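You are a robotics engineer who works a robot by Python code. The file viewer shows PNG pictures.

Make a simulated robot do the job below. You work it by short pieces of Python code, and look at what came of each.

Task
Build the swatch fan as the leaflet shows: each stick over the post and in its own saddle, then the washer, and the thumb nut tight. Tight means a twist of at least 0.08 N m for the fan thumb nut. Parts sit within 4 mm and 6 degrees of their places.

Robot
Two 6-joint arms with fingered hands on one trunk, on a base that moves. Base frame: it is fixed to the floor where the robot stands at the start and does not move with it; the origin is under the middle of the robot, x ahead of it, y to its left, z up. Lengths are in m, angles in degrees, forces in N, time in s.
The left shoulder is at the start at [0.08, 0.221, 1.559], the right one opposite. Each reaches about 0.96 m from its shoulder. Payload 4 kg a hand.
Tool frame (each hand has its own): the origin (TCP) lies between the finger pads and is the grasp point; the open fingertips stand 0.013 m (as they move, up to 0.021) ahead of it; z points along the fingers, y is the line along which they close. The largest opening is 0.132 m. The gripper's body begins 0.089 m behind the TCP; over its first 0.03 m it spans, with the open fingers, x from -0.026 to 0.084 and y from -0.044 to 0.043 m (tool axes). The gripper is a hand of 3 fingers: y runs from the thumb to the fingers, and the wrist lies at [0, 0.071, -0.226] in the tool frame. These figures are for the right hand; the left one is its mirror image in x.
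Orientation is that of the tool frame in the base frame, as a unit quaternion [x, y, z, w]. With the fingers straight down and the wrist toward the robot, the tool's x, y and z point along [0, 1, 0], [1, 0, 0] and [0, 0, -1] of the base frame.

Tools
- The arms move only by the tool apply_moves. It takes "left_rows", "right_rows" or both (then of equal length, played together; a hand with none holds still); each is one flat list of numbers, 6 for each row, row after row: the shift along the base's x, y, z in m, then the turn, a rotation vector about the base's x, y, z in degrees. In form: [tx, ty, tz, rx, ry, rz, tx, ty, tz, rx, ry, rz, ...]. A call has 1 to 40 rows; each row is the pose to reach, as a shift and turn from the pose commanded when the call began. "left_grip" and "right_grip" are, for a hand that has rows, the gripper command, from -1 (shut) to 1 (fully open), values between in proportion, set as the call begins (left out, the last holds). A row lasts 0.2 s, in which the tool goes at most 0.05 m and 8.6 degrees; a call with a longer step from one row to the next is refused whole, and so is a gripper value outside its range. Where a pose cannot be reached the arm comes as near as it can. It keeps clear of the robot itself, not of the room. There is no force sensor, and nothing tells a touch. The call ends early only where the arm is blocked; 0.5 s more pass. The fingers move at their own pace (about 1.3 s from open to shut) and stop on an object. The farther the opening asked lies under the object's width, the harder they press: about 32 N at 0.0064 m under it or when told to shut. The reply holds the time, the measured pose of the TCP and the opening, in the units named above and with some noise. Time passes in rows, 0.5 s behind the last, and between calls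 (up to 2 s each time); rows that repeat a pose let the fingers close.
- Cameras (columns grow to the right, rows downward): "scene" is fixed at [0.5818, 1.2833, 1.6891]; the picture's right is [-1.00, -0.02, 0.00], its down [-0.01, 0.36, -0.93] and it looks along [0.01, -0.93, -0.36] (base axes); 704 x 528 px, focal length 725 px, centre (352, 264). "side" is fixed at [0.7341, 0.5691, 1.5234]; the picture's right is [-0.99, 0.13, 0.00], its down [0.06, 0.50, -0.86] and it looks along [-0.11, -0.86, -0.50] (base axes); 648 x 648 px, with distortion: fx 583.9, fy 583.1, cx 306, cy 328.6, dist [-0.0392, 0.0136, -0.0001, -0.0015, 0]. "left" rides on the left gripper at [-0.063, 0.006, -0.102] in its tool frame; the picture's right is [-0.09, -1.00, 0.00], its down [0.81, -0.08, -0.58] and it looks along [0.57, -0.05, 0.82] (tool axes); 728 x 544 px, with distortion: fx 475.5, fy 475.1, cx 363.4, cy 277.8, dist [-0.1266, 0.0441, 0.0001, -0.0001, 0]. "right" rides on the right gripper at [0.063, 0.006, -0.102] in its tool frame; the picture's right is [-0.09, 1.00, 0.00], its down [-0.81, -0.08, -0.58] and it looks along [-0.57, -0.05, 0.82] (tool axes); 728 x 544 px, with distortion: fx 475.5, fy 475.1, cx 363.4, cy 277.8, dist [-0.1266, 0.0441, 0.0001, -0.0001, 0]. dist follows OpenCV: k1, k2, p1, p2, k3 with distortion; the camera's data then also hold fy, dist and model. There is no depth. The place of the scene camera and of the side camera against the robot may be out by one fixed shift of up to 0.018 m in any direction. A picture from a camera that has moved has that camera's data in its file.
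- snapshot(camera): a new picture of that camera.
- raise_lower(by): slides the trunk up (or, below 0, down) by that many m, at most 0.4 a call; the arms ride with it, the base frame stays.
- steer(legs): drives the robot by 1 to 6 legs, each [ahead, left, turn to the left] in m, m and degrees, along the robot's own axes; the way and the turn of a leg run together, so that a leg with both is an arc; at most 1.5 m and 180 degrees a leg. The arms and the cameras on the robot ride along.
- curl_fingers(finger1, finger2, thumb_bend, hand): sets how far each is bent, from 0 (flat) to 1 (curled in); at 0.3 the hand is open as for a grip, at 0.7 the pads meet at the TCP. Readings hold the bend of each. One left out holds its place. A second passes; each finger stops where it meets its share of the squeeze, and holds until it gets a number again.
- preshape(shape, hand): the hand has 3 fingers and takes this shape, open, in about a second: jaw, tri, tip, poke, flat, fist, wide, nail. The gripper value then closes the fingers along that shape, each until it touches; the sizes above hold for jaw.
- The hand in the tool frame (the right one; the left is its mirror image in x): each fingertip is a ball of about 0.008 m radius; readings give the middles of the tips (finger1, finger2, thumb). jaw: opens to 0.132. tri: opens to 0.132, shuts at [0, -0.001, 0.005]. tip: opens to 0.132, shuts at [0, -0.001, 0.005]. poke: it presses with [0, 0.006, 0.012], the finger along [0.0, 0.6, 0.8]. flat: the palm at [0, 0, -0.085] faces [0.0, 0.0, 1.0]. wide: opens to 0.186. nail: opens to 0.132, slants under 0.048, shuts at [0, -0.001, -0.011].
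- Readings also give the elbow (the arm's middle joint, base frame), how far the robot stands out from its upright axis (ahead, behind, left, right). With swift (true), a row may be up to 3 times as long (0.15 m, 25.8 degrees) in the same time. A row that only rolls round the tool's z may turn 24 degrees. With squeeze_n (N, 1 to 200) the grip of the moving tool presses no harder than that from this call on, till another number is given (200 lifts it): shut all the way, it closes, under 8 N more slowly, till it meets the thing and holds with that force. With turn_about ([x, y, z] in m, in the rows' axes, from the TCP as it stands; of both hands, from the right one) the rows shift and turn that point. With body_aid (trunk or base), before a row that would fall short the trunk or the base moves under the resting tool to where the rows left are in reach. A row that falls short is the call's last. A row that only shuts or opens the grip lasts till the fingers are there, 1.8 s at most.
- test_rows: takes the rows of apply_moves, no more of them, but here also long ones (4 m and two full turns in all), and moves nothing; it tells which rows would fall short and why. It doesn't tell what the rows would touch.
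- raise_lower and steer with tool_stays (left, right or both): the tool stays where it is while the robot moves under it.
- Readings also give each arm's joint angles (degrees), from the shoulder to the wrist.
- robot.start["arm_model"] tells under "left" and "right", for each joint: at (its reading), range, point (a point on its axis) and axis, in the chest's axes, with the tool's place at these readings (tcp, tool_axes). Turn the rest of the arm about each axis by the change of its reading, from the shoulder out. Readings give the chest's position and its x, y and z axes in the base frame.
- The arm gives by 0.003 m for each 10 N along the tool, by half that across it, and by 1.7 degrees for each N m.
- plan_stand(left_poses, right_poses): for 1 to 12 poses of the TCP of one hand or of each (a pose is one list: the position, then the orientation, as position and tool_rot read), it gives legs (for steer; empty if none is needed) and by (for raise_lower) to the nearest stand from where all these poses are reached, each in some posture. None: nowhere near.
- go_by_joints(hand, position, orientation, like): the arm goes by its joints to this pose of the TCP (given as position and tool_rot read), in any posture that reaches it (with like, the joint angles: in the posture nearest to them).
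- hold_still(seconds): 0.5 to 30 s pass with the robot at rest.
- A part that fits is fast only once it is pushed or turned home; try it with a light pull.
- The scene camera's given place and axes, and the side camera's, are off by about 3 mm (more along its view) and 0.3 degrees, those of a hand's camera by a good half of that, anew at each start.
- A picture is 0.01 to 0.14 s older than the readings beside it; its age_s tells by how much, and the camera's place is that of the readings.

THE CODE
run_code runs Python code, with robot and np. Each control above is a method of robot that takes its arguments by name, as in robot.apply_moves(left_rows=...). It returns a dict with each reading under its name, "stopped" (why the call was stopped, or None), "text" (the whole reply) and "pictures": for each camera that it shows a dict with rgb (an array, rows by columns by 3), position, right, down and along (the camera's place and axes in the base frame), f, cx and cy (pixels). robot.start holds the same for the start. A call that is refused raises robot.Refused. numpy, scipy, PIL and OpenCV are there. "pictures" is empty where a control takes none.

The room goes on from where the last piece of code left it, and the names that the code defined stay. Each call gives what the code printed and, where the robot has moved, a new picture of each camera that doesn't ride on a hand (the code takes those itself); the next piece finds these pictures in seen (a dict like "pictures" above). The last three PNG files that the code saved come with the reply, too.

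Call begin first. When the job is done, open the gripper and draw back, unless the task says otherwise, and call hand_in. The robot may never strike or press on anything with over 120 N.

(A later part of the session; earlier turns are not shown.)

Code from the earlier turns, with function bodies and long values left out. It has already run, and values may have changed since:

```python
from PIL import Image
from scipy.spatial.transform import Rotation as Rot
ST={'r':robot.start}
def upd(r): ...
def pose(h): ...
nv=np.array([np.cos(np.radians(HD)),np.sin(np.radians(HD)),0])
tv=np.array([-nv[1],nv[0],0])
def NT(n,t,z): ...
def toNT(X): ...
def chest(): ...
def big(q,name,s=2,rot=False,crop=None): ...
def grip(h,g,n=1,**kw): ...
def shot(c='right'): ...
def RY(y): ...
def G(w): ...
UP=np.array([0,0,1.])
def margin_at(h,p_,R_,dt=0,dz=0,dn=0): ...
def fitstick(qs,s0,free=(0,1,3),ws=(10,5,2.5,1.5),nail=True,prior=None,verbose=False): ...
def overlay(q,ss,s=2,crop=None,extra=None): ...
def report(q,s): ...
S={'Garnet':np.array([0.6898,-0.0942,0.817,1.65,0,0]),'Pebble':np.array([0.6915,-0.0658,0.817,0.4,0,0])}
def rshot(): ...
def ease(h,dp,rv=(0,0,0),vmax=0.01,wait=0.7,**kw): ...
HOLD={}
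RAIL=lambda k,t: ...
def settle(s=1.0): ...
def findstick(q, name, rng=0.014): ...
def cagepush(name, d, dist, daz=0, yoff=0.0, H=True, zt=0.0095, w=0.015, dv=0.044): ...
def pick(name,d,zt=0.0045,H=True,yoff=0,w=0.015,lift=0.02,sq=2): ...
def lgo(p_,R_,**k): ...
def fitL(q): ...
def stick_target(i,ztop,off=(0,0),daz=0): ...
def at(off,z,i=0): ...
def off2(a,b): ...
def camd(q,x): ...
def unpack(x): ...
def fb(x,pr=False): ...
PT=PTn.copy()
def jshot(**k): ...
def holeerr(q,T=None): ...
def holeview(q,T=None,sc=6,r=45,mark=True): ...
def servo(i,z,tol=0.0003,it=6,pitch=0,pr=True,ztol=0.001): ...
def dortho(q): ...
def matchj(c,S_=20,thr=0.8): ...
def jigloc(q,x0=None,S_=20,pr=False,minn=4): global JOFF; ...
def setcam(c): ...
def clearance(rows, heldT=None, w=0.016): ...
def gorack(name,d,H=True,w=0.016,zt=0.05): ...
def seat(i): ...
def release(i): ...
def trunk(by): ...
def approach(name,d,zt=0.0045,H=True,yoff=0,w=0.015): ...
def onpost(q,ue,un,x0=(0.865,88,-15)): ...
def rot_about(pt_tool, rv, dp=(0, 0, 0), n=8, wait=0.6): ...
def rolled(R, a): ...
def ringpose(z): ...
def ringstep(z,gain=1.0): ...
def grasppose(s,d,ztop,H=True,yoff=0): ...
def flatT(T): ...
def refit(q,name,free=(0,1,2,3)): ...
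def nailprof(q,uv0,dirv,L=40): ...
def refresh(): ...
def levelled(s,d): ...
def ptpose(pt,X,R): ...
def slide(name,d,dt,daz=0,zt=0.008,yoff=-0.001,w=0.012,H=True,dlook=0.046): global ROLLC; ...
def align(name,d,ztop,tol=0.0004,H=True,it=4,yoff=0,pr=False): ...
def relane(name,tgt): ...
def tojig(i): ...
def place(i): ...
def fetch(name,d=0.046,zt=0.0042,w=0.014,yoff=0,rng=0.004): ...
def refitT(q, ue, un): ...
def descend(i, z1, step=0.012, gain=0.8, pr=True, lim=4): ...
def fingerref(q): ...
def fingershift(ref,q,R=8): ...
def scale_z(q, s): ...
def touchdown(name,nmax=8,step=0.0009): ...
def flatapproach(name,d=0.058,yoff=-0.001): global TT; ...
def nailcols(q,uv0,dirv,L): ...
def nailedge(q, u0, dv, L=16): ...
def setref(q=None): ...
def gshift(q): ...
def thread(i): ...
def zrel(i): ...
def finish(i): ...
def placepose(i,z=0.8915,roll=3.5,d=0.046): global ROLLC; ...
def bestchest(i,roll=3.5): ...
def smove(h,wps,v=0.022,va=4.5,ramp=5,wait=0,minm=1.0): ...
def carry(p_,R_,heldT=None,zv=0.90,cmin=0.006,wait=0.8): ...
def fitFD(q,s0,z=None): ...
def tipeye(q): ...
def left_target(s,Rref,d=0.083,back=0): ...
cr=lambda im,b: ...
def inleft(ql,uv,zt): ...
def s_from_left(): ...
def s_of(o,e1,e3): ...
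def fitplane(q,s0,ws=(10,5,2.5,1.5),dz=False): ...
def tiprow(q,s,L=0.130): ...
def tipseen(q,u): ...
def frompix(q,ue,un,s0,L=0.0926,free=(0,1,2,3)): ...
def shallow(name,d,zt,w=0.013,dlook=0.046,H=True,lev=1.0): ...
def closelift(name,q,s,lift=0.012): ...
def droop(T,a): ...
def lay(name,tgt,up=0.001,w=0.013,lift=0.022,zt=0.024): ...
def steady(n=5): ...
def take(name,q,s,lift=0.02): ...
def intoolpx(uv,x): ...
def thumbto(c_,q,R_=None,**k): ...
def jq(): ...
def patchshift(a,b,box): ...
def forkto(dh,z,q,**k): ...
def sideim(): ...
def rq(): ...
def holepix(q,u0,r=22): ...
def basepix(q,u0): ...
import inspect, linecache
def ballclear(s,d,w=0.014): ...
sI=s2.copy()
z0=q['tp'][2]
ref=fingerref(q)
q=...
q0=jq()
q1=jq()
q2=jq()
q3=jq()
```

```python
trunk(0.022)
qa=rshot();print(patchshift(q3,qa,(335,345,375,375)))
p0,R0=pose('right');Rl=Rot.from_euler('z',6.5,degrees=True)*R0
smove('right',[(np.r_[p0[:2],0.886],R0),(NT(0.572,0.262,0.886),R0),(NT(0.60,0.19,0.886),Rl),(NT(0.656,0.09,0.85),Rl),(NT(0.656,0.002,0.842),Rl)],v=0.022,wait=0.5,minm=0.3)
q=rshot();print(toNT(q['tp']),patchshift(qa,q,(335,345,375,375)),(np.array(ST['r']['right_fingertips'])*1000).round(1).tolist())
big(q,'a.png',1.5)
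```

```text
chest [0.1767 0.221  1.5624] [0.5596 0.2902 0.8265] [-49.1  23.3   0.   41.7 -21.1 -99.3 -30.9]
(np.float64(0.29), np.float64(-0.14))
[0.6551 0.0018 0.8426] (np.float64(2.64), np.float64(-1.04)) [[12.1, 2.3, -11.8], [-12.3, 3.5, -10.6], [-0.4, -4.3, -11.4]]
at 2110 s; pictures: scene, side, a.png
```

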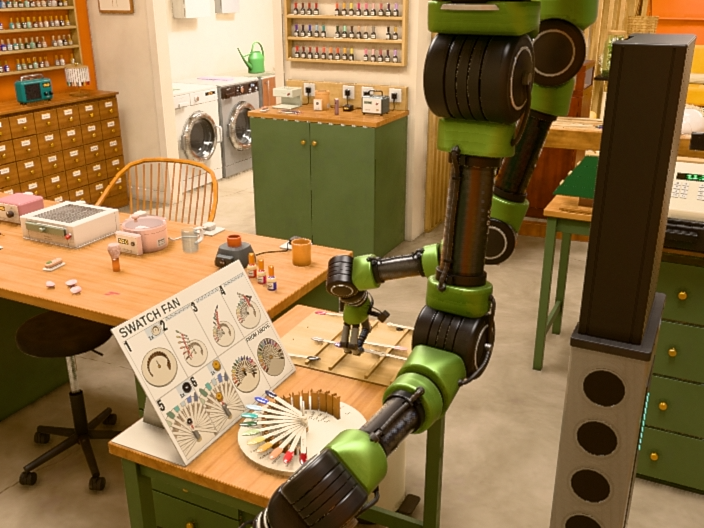

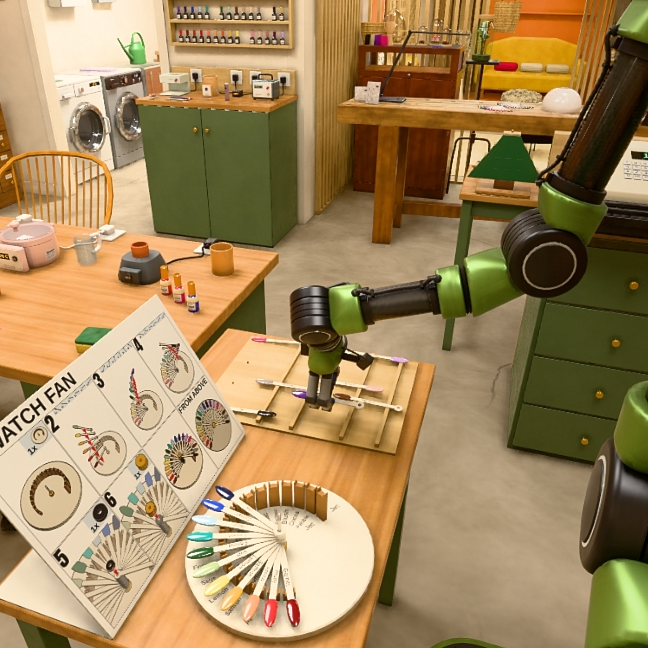

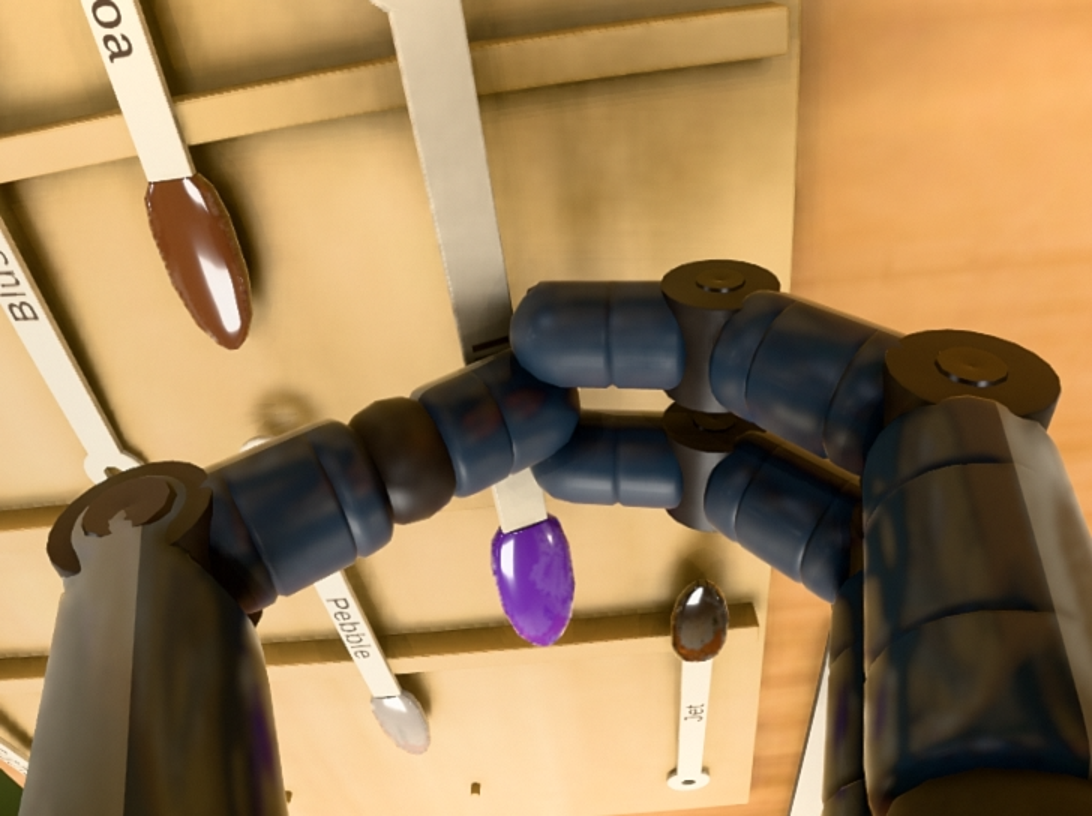

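```python
q=rshot();ease('right',NT(0.656,0.008,0.818)-q['tp'],wait=0.5);ims=[rshot()];print(toNT(ims[-1]['tp']))
ease('right',-UP*0.004,wait=0.5);ims.append(rshot());print(toNT(ims[-1]['tp']))
grip('right',G(0.010),n=5,squeeze_n=6);settle(0.8);ims.append(rshot());print(ST['r']['right_gripper_width'])
Image.fromarray(np.hstack([overlay(x,[],s=1.3,crop=(180,0,510,500)) for x in ims])).save('a.png')
```

```text
[0.6572 0.006  0.8196]
[0.6557 0.0078 0.8146]
0.0101
at 2121 s; pictures: scene, side, a.png
```

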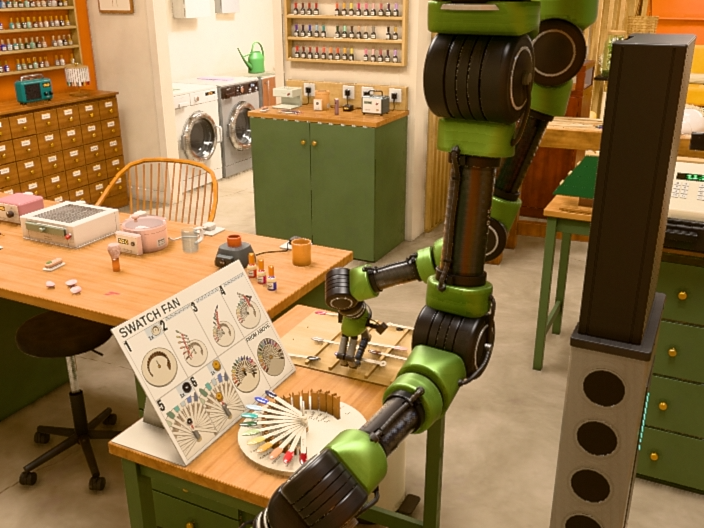

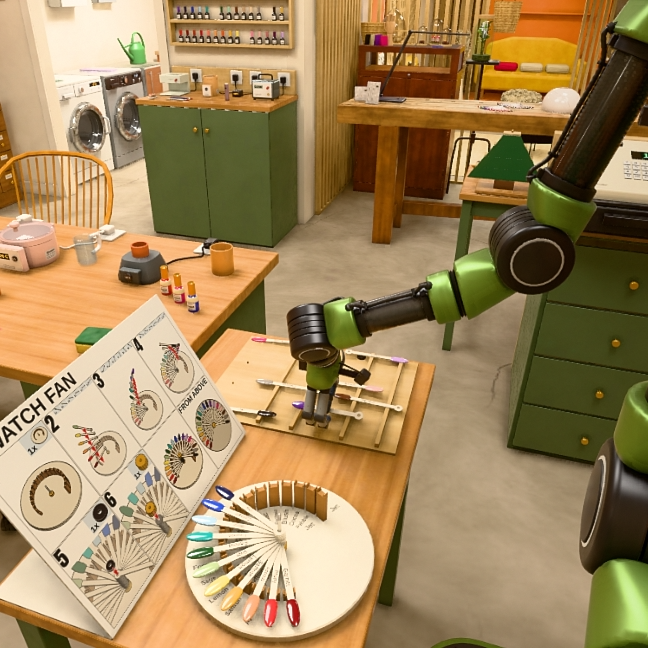

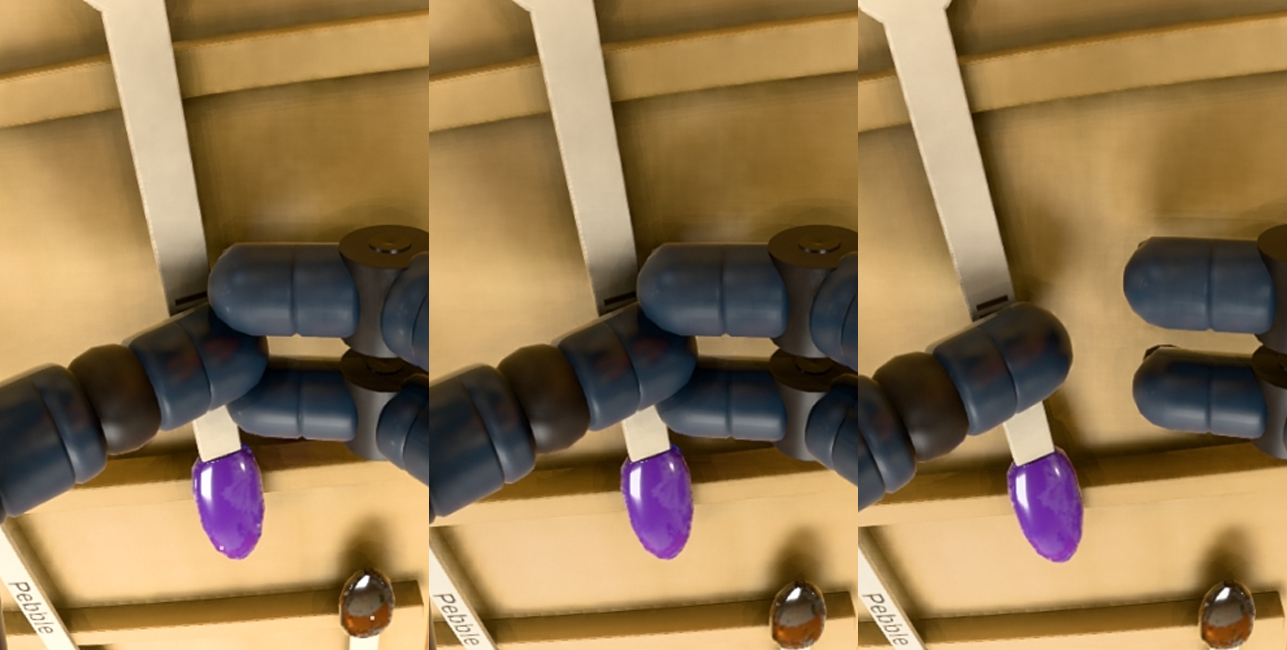

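```python
ims=[]
for k in range(3):
    ease('right',-UP*0.0015,wait=0.4);ims.append(rshot());print(toNT(ims[-1]['tp']),(ims[-1]['tips']*1000).round(1)[2])
Image.fromarray(np.hstack([overlay(x,[],s=1.3,crop=(150,0,510,500)) for x in ims])).save('a.png')
```

```text
[0.6569 0.007  0.8138] [ -0.4 -13.6 -11.6]
[0.6563 0.0077 0.8128] [ -0.4 -13.6 -11.6]
[0.6562 0.0079 0.811 ] [ -0.3 -15.4 -12.6]
at 2126 s; pictures: scene, side, a.png
```

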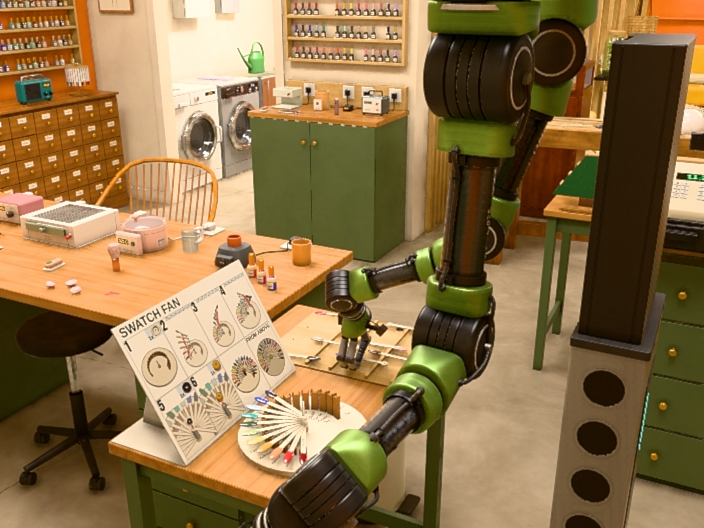

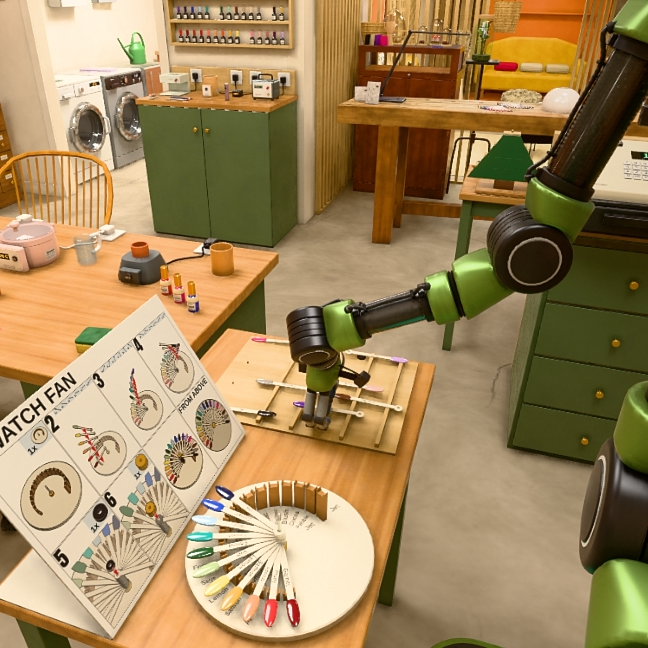

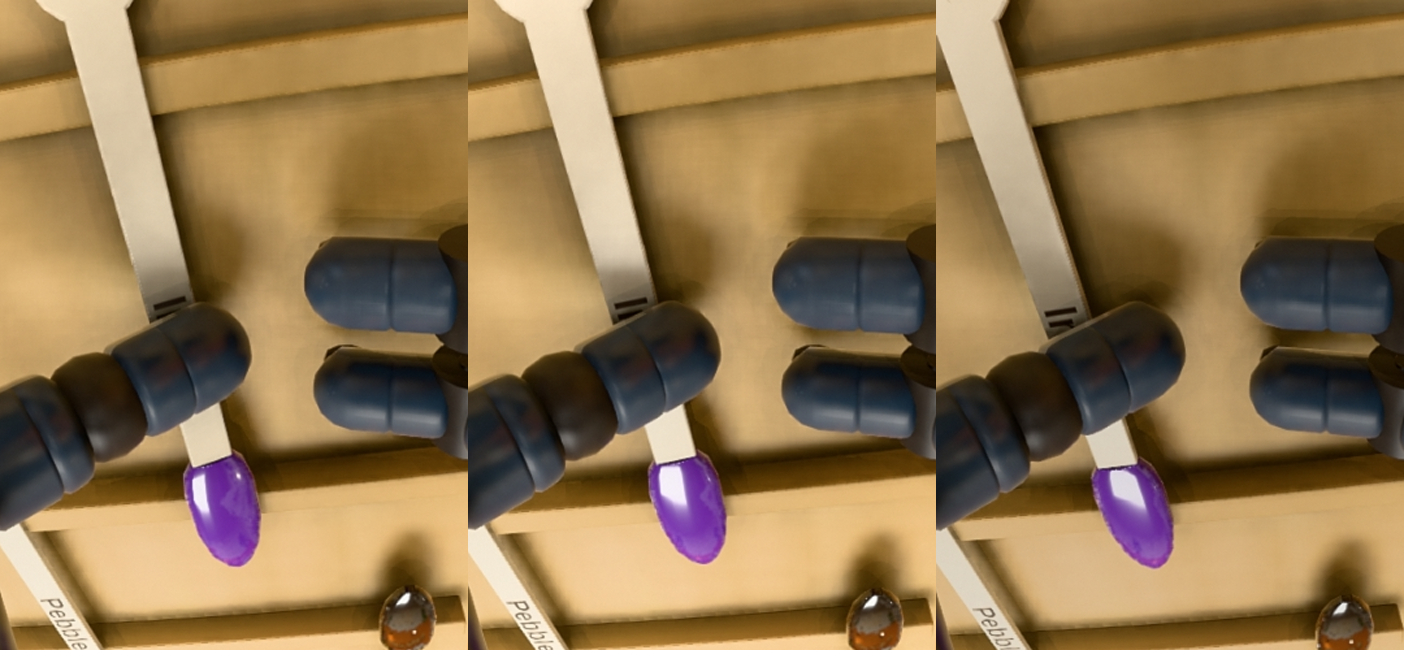

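```python
ims=[]
for dz in (0.003,0.004):
    ease('right',UP*dz,wait=0.4);ims.append(rshot());print(toNT(ims[-1]['tp']),(ims[-1]['tips']*1000).round(1)[2])
Image.fromarray(np.hstack([overlay(x,[],s=1.3,crop=(130,0,510,500)) for x in ims])).save('a.png')
```

```text
[0.6562 0.0079 0.8138] [ -0.2 -14.  -12. ]
[0.6563 0.0065 0.8174] [ -0.2 -14.  -12. ]
at 2129 s; pictures: scene, side, a.png
```

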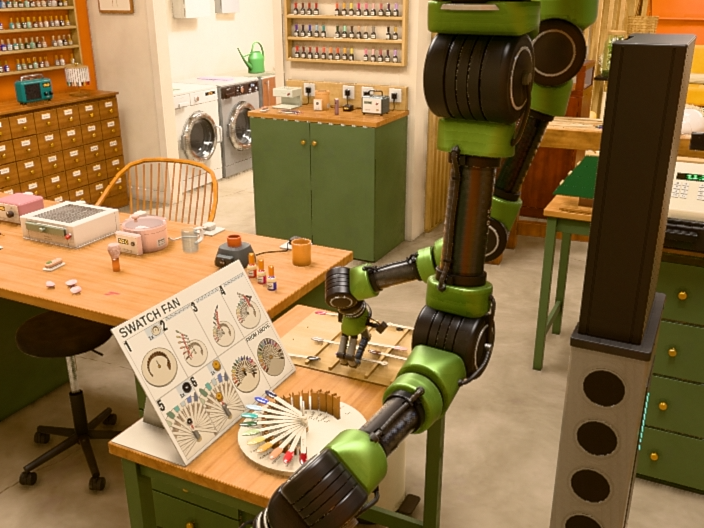

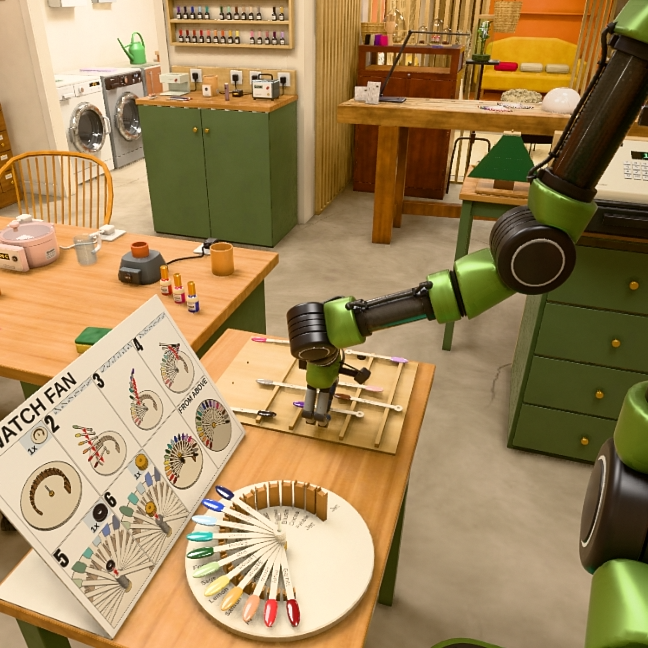

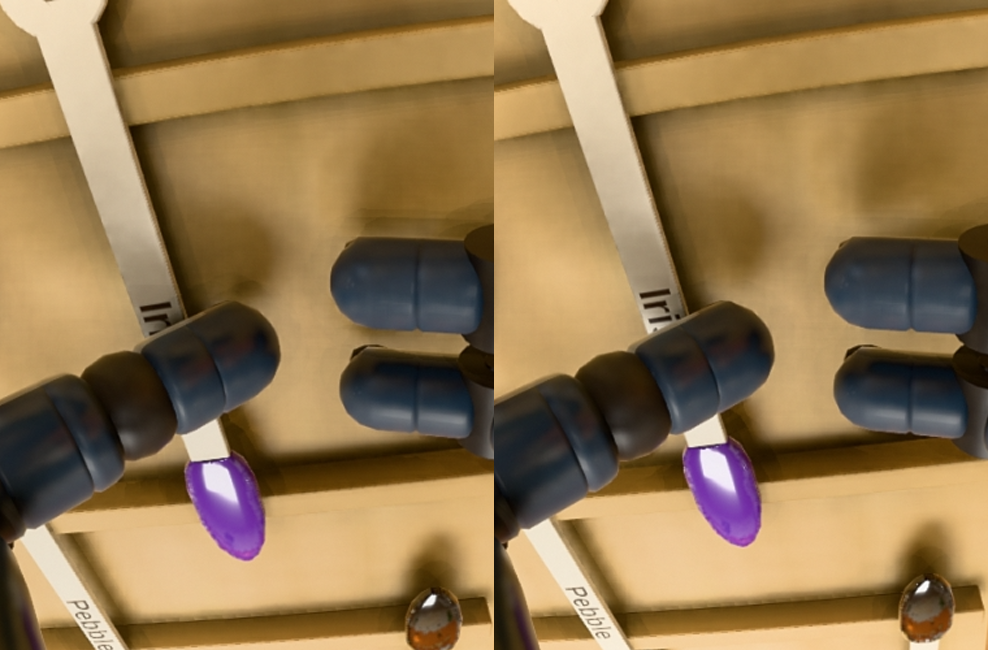

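```python
ease('right',UP*0.045-nv*0.012-tv*0.015,vmax=0.02,wait=0.2)
grip('right',G(0.016),n=1,squeeze_n=20)
upd(robot.preshape(shape='jaw',hand='right'));grip('right',G(0.016),n=6,squeeze_n=20);settle(0.5)
ROLLC=3.5
q=rshot();S['Iris']=np.array([0.597,-0.020,0.8185,7,0,0])
s,i=findstick(q,'Iris',0.008);print(s,i)
Image.fromarray(overlay(q,[s],s=1.5)).save('a.png')
```

```text
[ 0.5949 -0.0217  0.8188  3.4693  0.      0.    ] {'n': [16, 24, 71, 10], 'med': [-0.34, 0.3, -0.14, 0.12], 'mad': 0.22}
at 2137 s; pictures: scene, side, a.png
```

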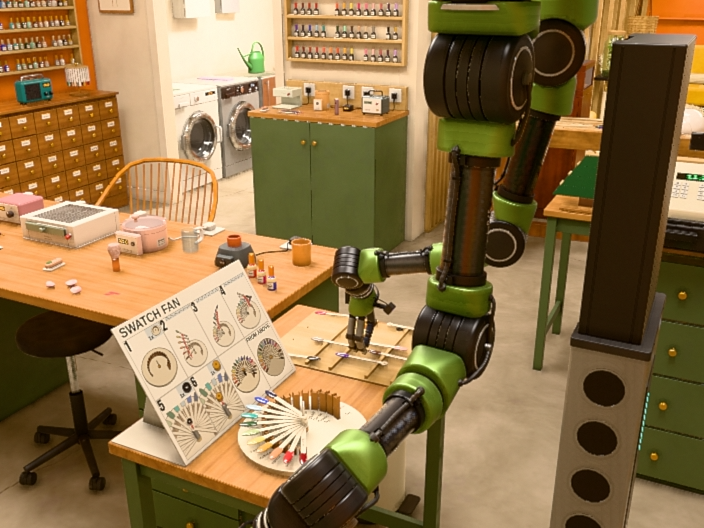

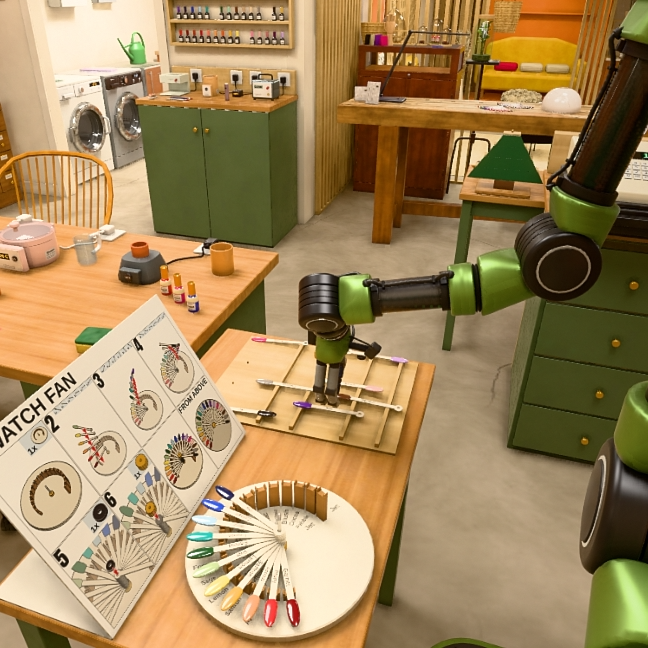

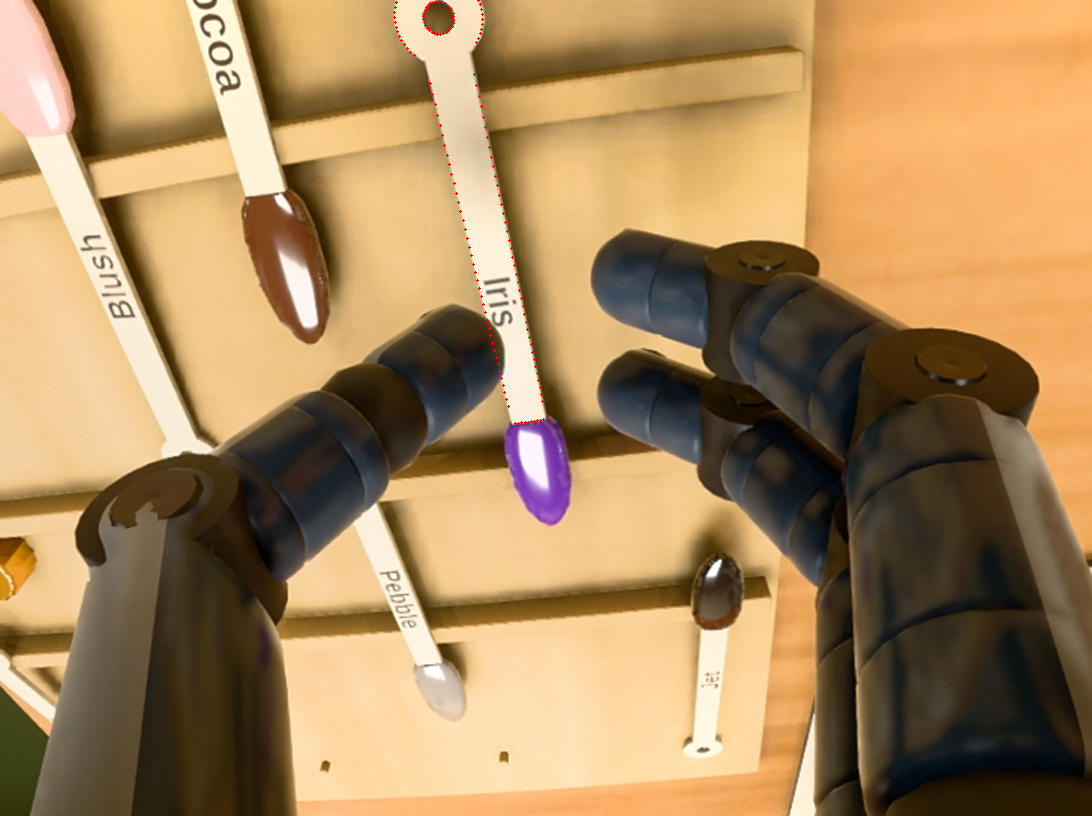

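```python
trunk(1.555-chest()[0][2])
q,s=approach('Iris',0.046,0.0042,w=0.014)
q,s=take('Iris',q,s);Image.fromarray(overlay(q,[s],s=1.3)).save('a.png')
```

```text
chest [0.1772 0.2204 1.5565] [ 0.6427 -0.0074  0.8632] [ -9.5   4.1   0.   75.8 -39.2 -88.8 -75.7]
hole in tool mm [45.2 -0.7 17.8] mid y,z [-0.68 17.94] yaw -0.01 pitch -0.2
aligned [ 0.5949 -0.0218  0.8189  3.3905  0.    ] hole in tool mm [46.3  0.3  3.9] mid y,z [0.31 3.88] yaw -0.0 pitch 0.02
closed mad0.13 t 2147.9 w 0.0061 hole [46.4  1.3  2.2] mid [0.9 2.9] yaw -0.4 pitch -0.9 roll -5.1 [ 12.3  11.5 -11.5]
hole in tool mm [46.3  1.2  3.7] mid y,z [0.87 3.66] yaw -0.38 pitch 0.05
steady mad0.15 t 2149.8 w 0.0061 hole [46.4  1.2  2. ] mid [0.9 3. ] yaw -0.4 pitch -1.2 roll -5.6 [ 12.3  11.5 -11.5]
steady mad0.16 t 2151.8 w 0.0061 hole [46.4  1.2  2. ] mid [0.9 3. ] yaw -0.4 pitch -1.2 roll -5.5 [ 12.3  11.5 -11.5]
steady mad0.18 t 2154.0 w 0.0061 hole [46.4  1.2  2.1] mid [0.9 3. ] yaw -0.4 pitch -1.2 roll -5.6 [ 12.3  11.5 -11.5]
steady mad0.20 t 2156.0 w 0.0061 hole [46.4  1.2  2.1] mid [0.9 3. ] yaw -0.4 pitch -1.2 roll -5.5 [ 12.3  11.5 -11.5]
now    mad0.20 t 2156.0 w 0.0061 hole [46.4  1.2  2. ] mid [0.9 3. ] yaw -0.4 pitch -1.2 roll -5.4 [ 12.3  11.5 -11.5]
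hole in tool mm [46.3  1.2  3.6] mid y,z [0.87 3.8 ] yaw -0.35 pitch -0.29
at 2156 s; pictures: scene, side, a.png
```

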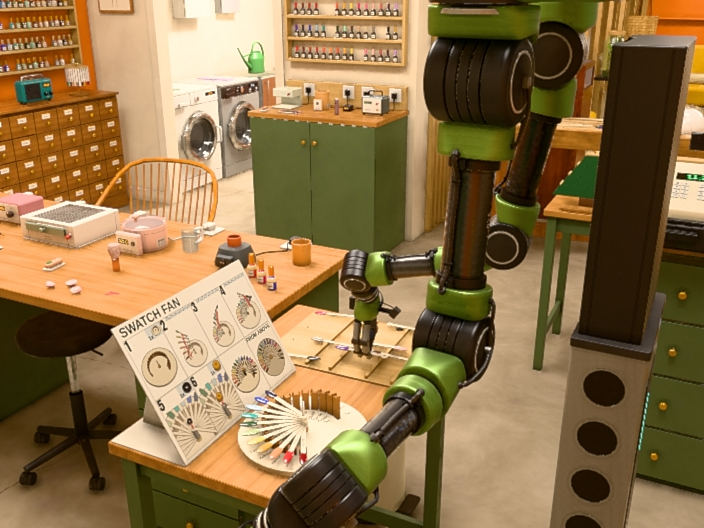

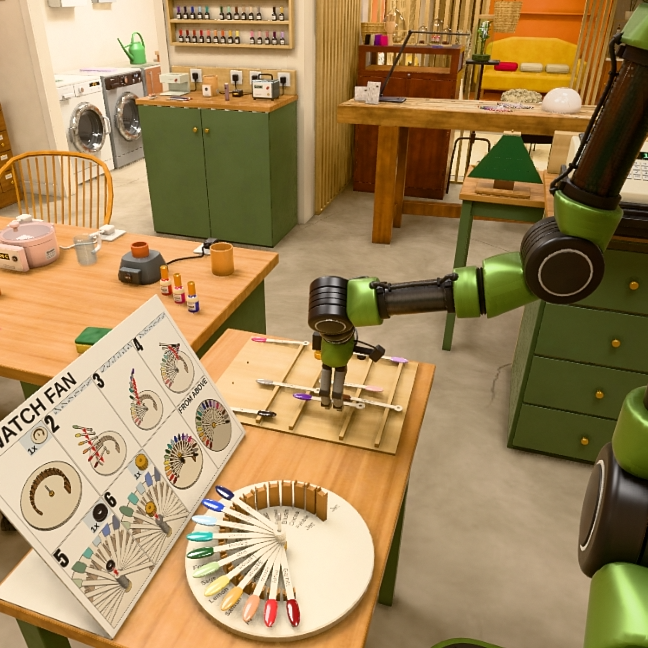

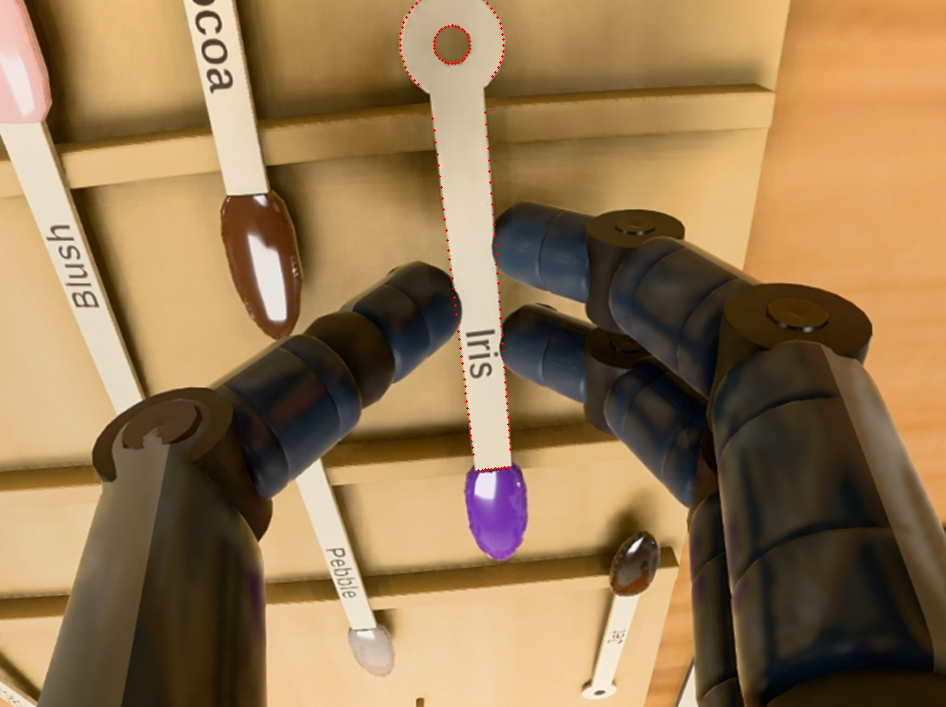

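```python
q=tojig(11)
Image.fromarray(overlay(q,[],s=1.5,extra=[PT])).save('a.png');Image.fromarray(holeview(q,sc=5)).save('b.png')
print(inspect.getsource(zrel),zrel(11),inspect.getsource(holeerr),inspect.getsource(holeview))
```

```text
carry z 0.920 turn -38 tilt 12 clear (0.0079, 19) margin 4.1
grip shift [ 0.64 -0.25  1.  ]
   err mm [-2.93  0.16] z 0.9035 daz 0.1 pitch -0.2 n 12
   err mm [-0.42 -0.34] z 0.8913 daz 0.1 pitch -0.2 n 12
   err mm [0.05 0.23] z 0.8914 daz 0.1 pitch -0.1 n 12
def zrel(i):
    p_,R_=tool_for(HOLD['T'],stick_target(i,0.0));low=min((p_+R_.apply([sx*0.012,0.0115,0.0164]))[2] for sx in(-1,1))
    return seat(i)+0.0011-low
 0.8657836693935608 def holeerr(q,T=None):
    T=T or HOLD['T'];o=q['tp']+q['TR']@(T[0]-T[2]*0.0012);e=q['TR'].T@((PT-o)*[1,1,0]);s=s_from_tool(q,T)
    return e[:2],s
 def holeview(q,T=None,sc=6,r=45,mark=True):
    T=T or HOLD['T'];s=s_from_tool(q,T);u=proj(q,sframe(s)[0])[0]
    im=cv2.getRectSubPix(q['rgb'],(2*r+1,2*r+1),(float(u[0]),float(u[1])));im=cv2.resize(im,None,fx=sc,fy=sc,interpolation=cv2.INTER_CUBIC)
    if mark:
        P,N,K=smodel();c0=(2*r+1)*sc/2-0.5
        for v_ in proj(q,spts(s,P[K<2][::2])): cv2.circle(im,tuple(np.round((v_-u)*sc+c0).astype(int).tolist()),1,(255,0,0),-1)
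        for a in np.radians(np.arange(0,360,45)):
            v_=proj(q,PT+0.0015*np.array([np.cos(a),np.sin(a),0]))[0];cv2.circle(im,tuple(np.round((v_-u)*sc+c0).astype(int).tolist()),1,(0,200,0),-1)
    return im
at 2167 s; pictures: scene, side, a.png, b.png
```

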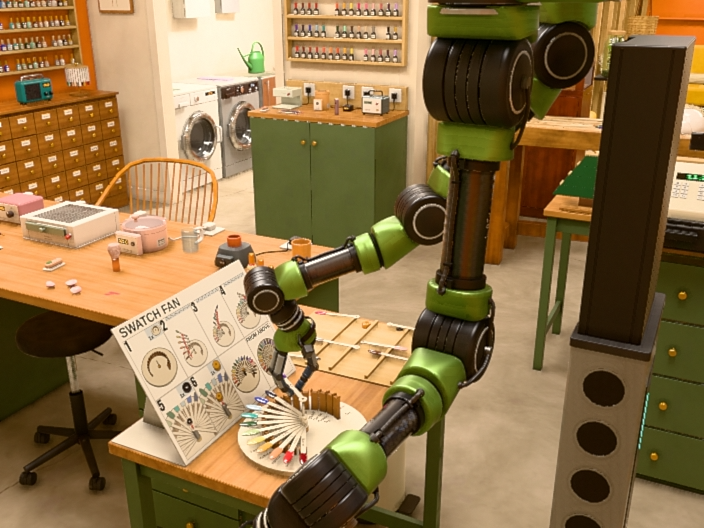

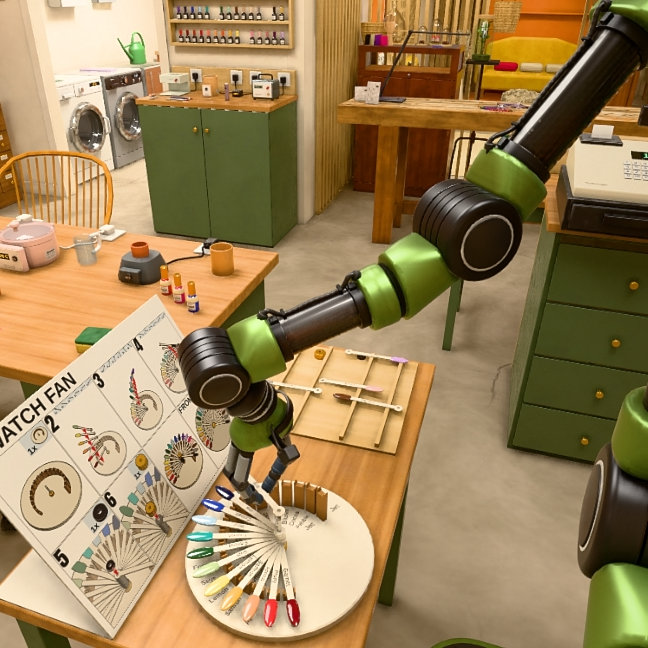

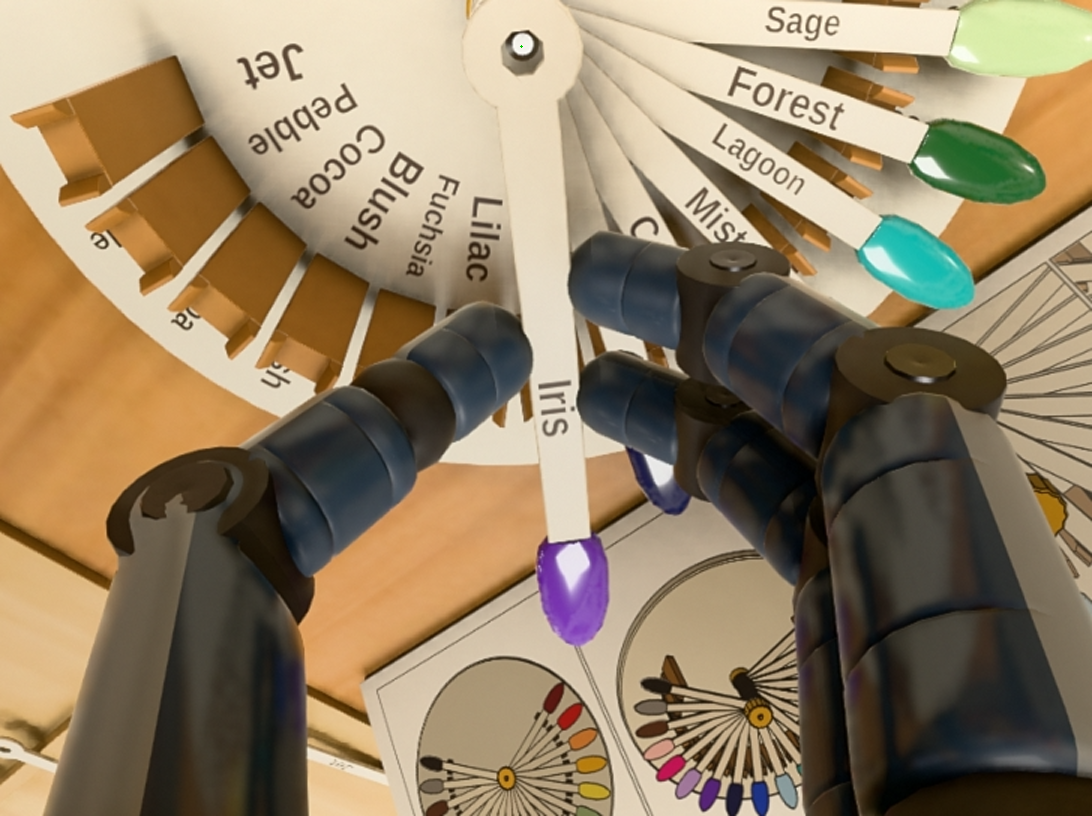

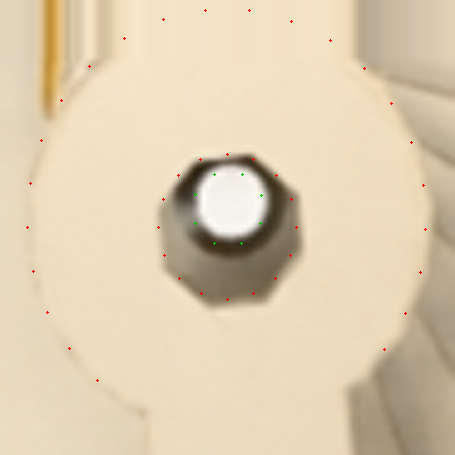

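```python
q,ims=thread(11);g=gshift(q);Image.fromarray(np.hstack(ims[:4])).save('a.png')
assert abs(g[0])<2.0,g
q=release(11);ease('right',(0,0,0.02),vmax=0.02,wait=0)
```

```text
z 0.8815 (0.5) err [0.42 0.63] daz 0.1 shift [ 99.  -10.4   0. ] n 12
Traceback (most recent call last):
  File "code296", line 2, in <module>
    q,ims=thread(11);g=gshift(q);Image.fromarray(np.hstack(ims[:4])).save('a.png')
          ~~~~~~^^^^
  File "code175", line 23, in thread
    q,ims=descend(i,0.881,step=0.011,gain=0.6,lim=4)
          ~~~~~~~^^^^^^^^^^^^^^^^^^^^^^^^^^^^^^^^^^^
  File "code160", line 13, in descend
    if np.abs(g[:2]).max()>lim: big(q,'err.png',1.5);raise RuntimeError('stick moved in grip')
                                                     ^^^^^^^^^^^^^^^^^^^^^^^^^^^^^^^^^^^^^^^^^
RuntimeError: stick moved in grip
at 2169 s; pictures: scene, side, err.png
```

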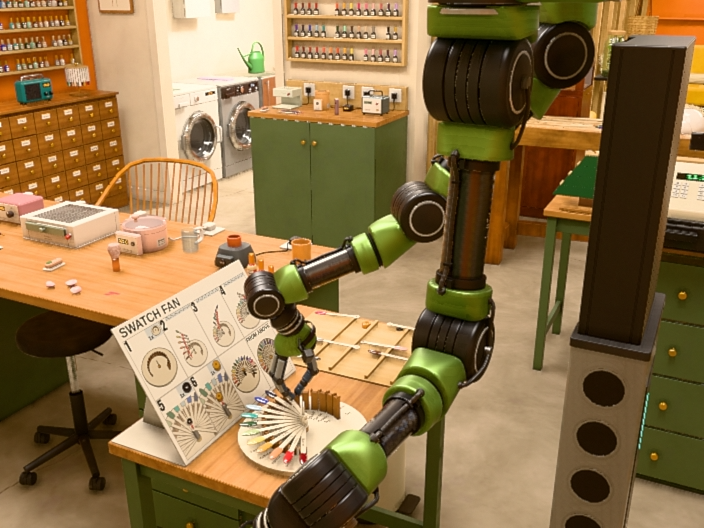

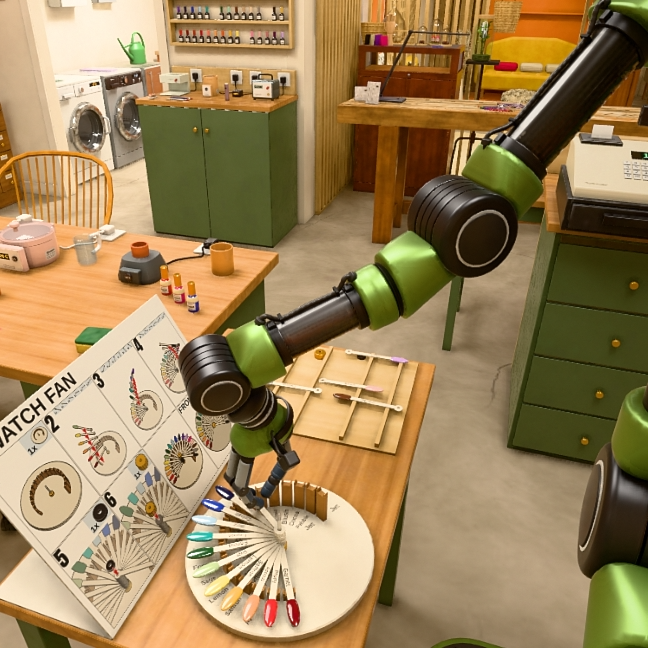

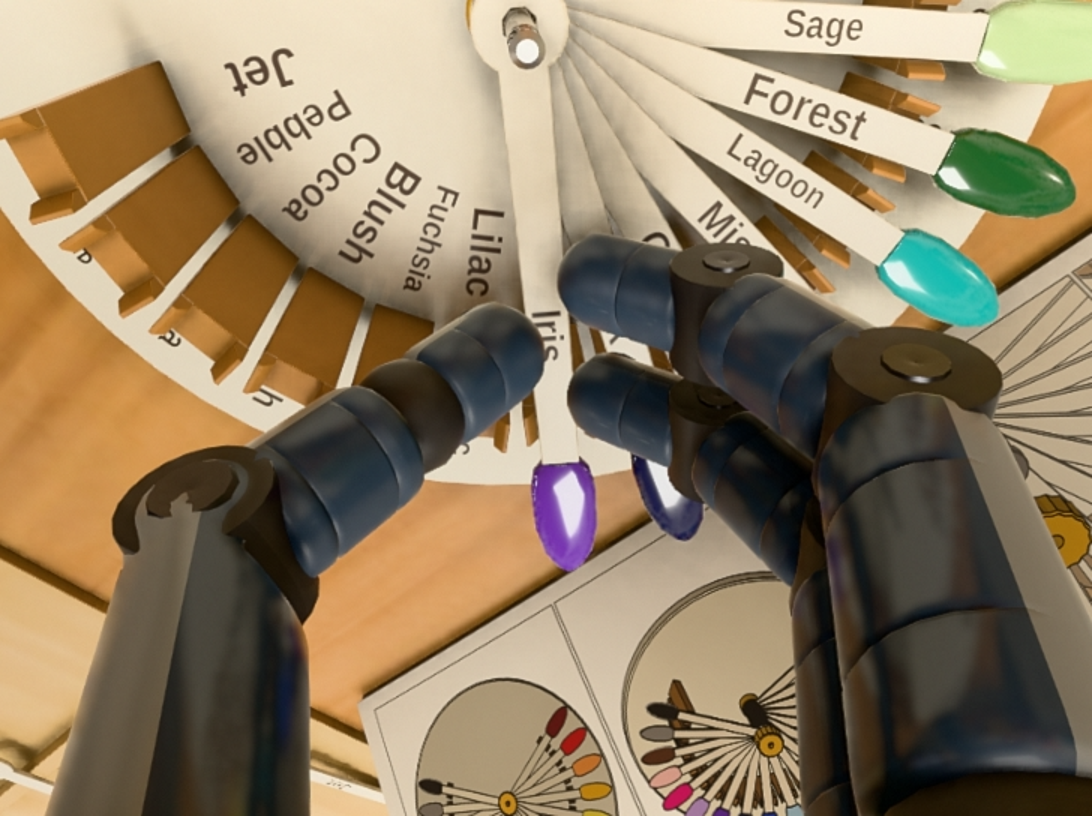

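```python
ease('right',(0,0,0.012),wait=0);grip('right',G(0.03),n=4,squeeze_n=20);settle(0.5);HOLD.clear()
q=jshot()
Image.fromarray(overlay(q,[stick_target(j,seat(j)+0.0024) for j in(10,11)],s=2,extra=[PT],crop=(150,0,600,450))).save('a.png')
s,i=fitstick(q,stick_target(11,seat(11)+0.0024),free=(0,1,2,3,4),ws=(6,3,1.5));print(s,stick_target(11,seat(11)+0.0024),i)
big(shot('side'),'b.png',6,crop=(190,460,350,580));big(shot('scene'),'c.png',8,crop=(235,365,355,455))
```

```text
[  0.6252   0.3102   0.8569 -35.3896  -0.2716   0.    ] [  0.6256   0.3096   0.8551 -35.1      0.       0.    ] {'n': [20, 16, 78, 10], 'med': [-0.11, 0.35, 0.09, -0.0], 'mad': 0.19}
at 2172 s; pictures: scene, side, a.png, b.png, c.png
```

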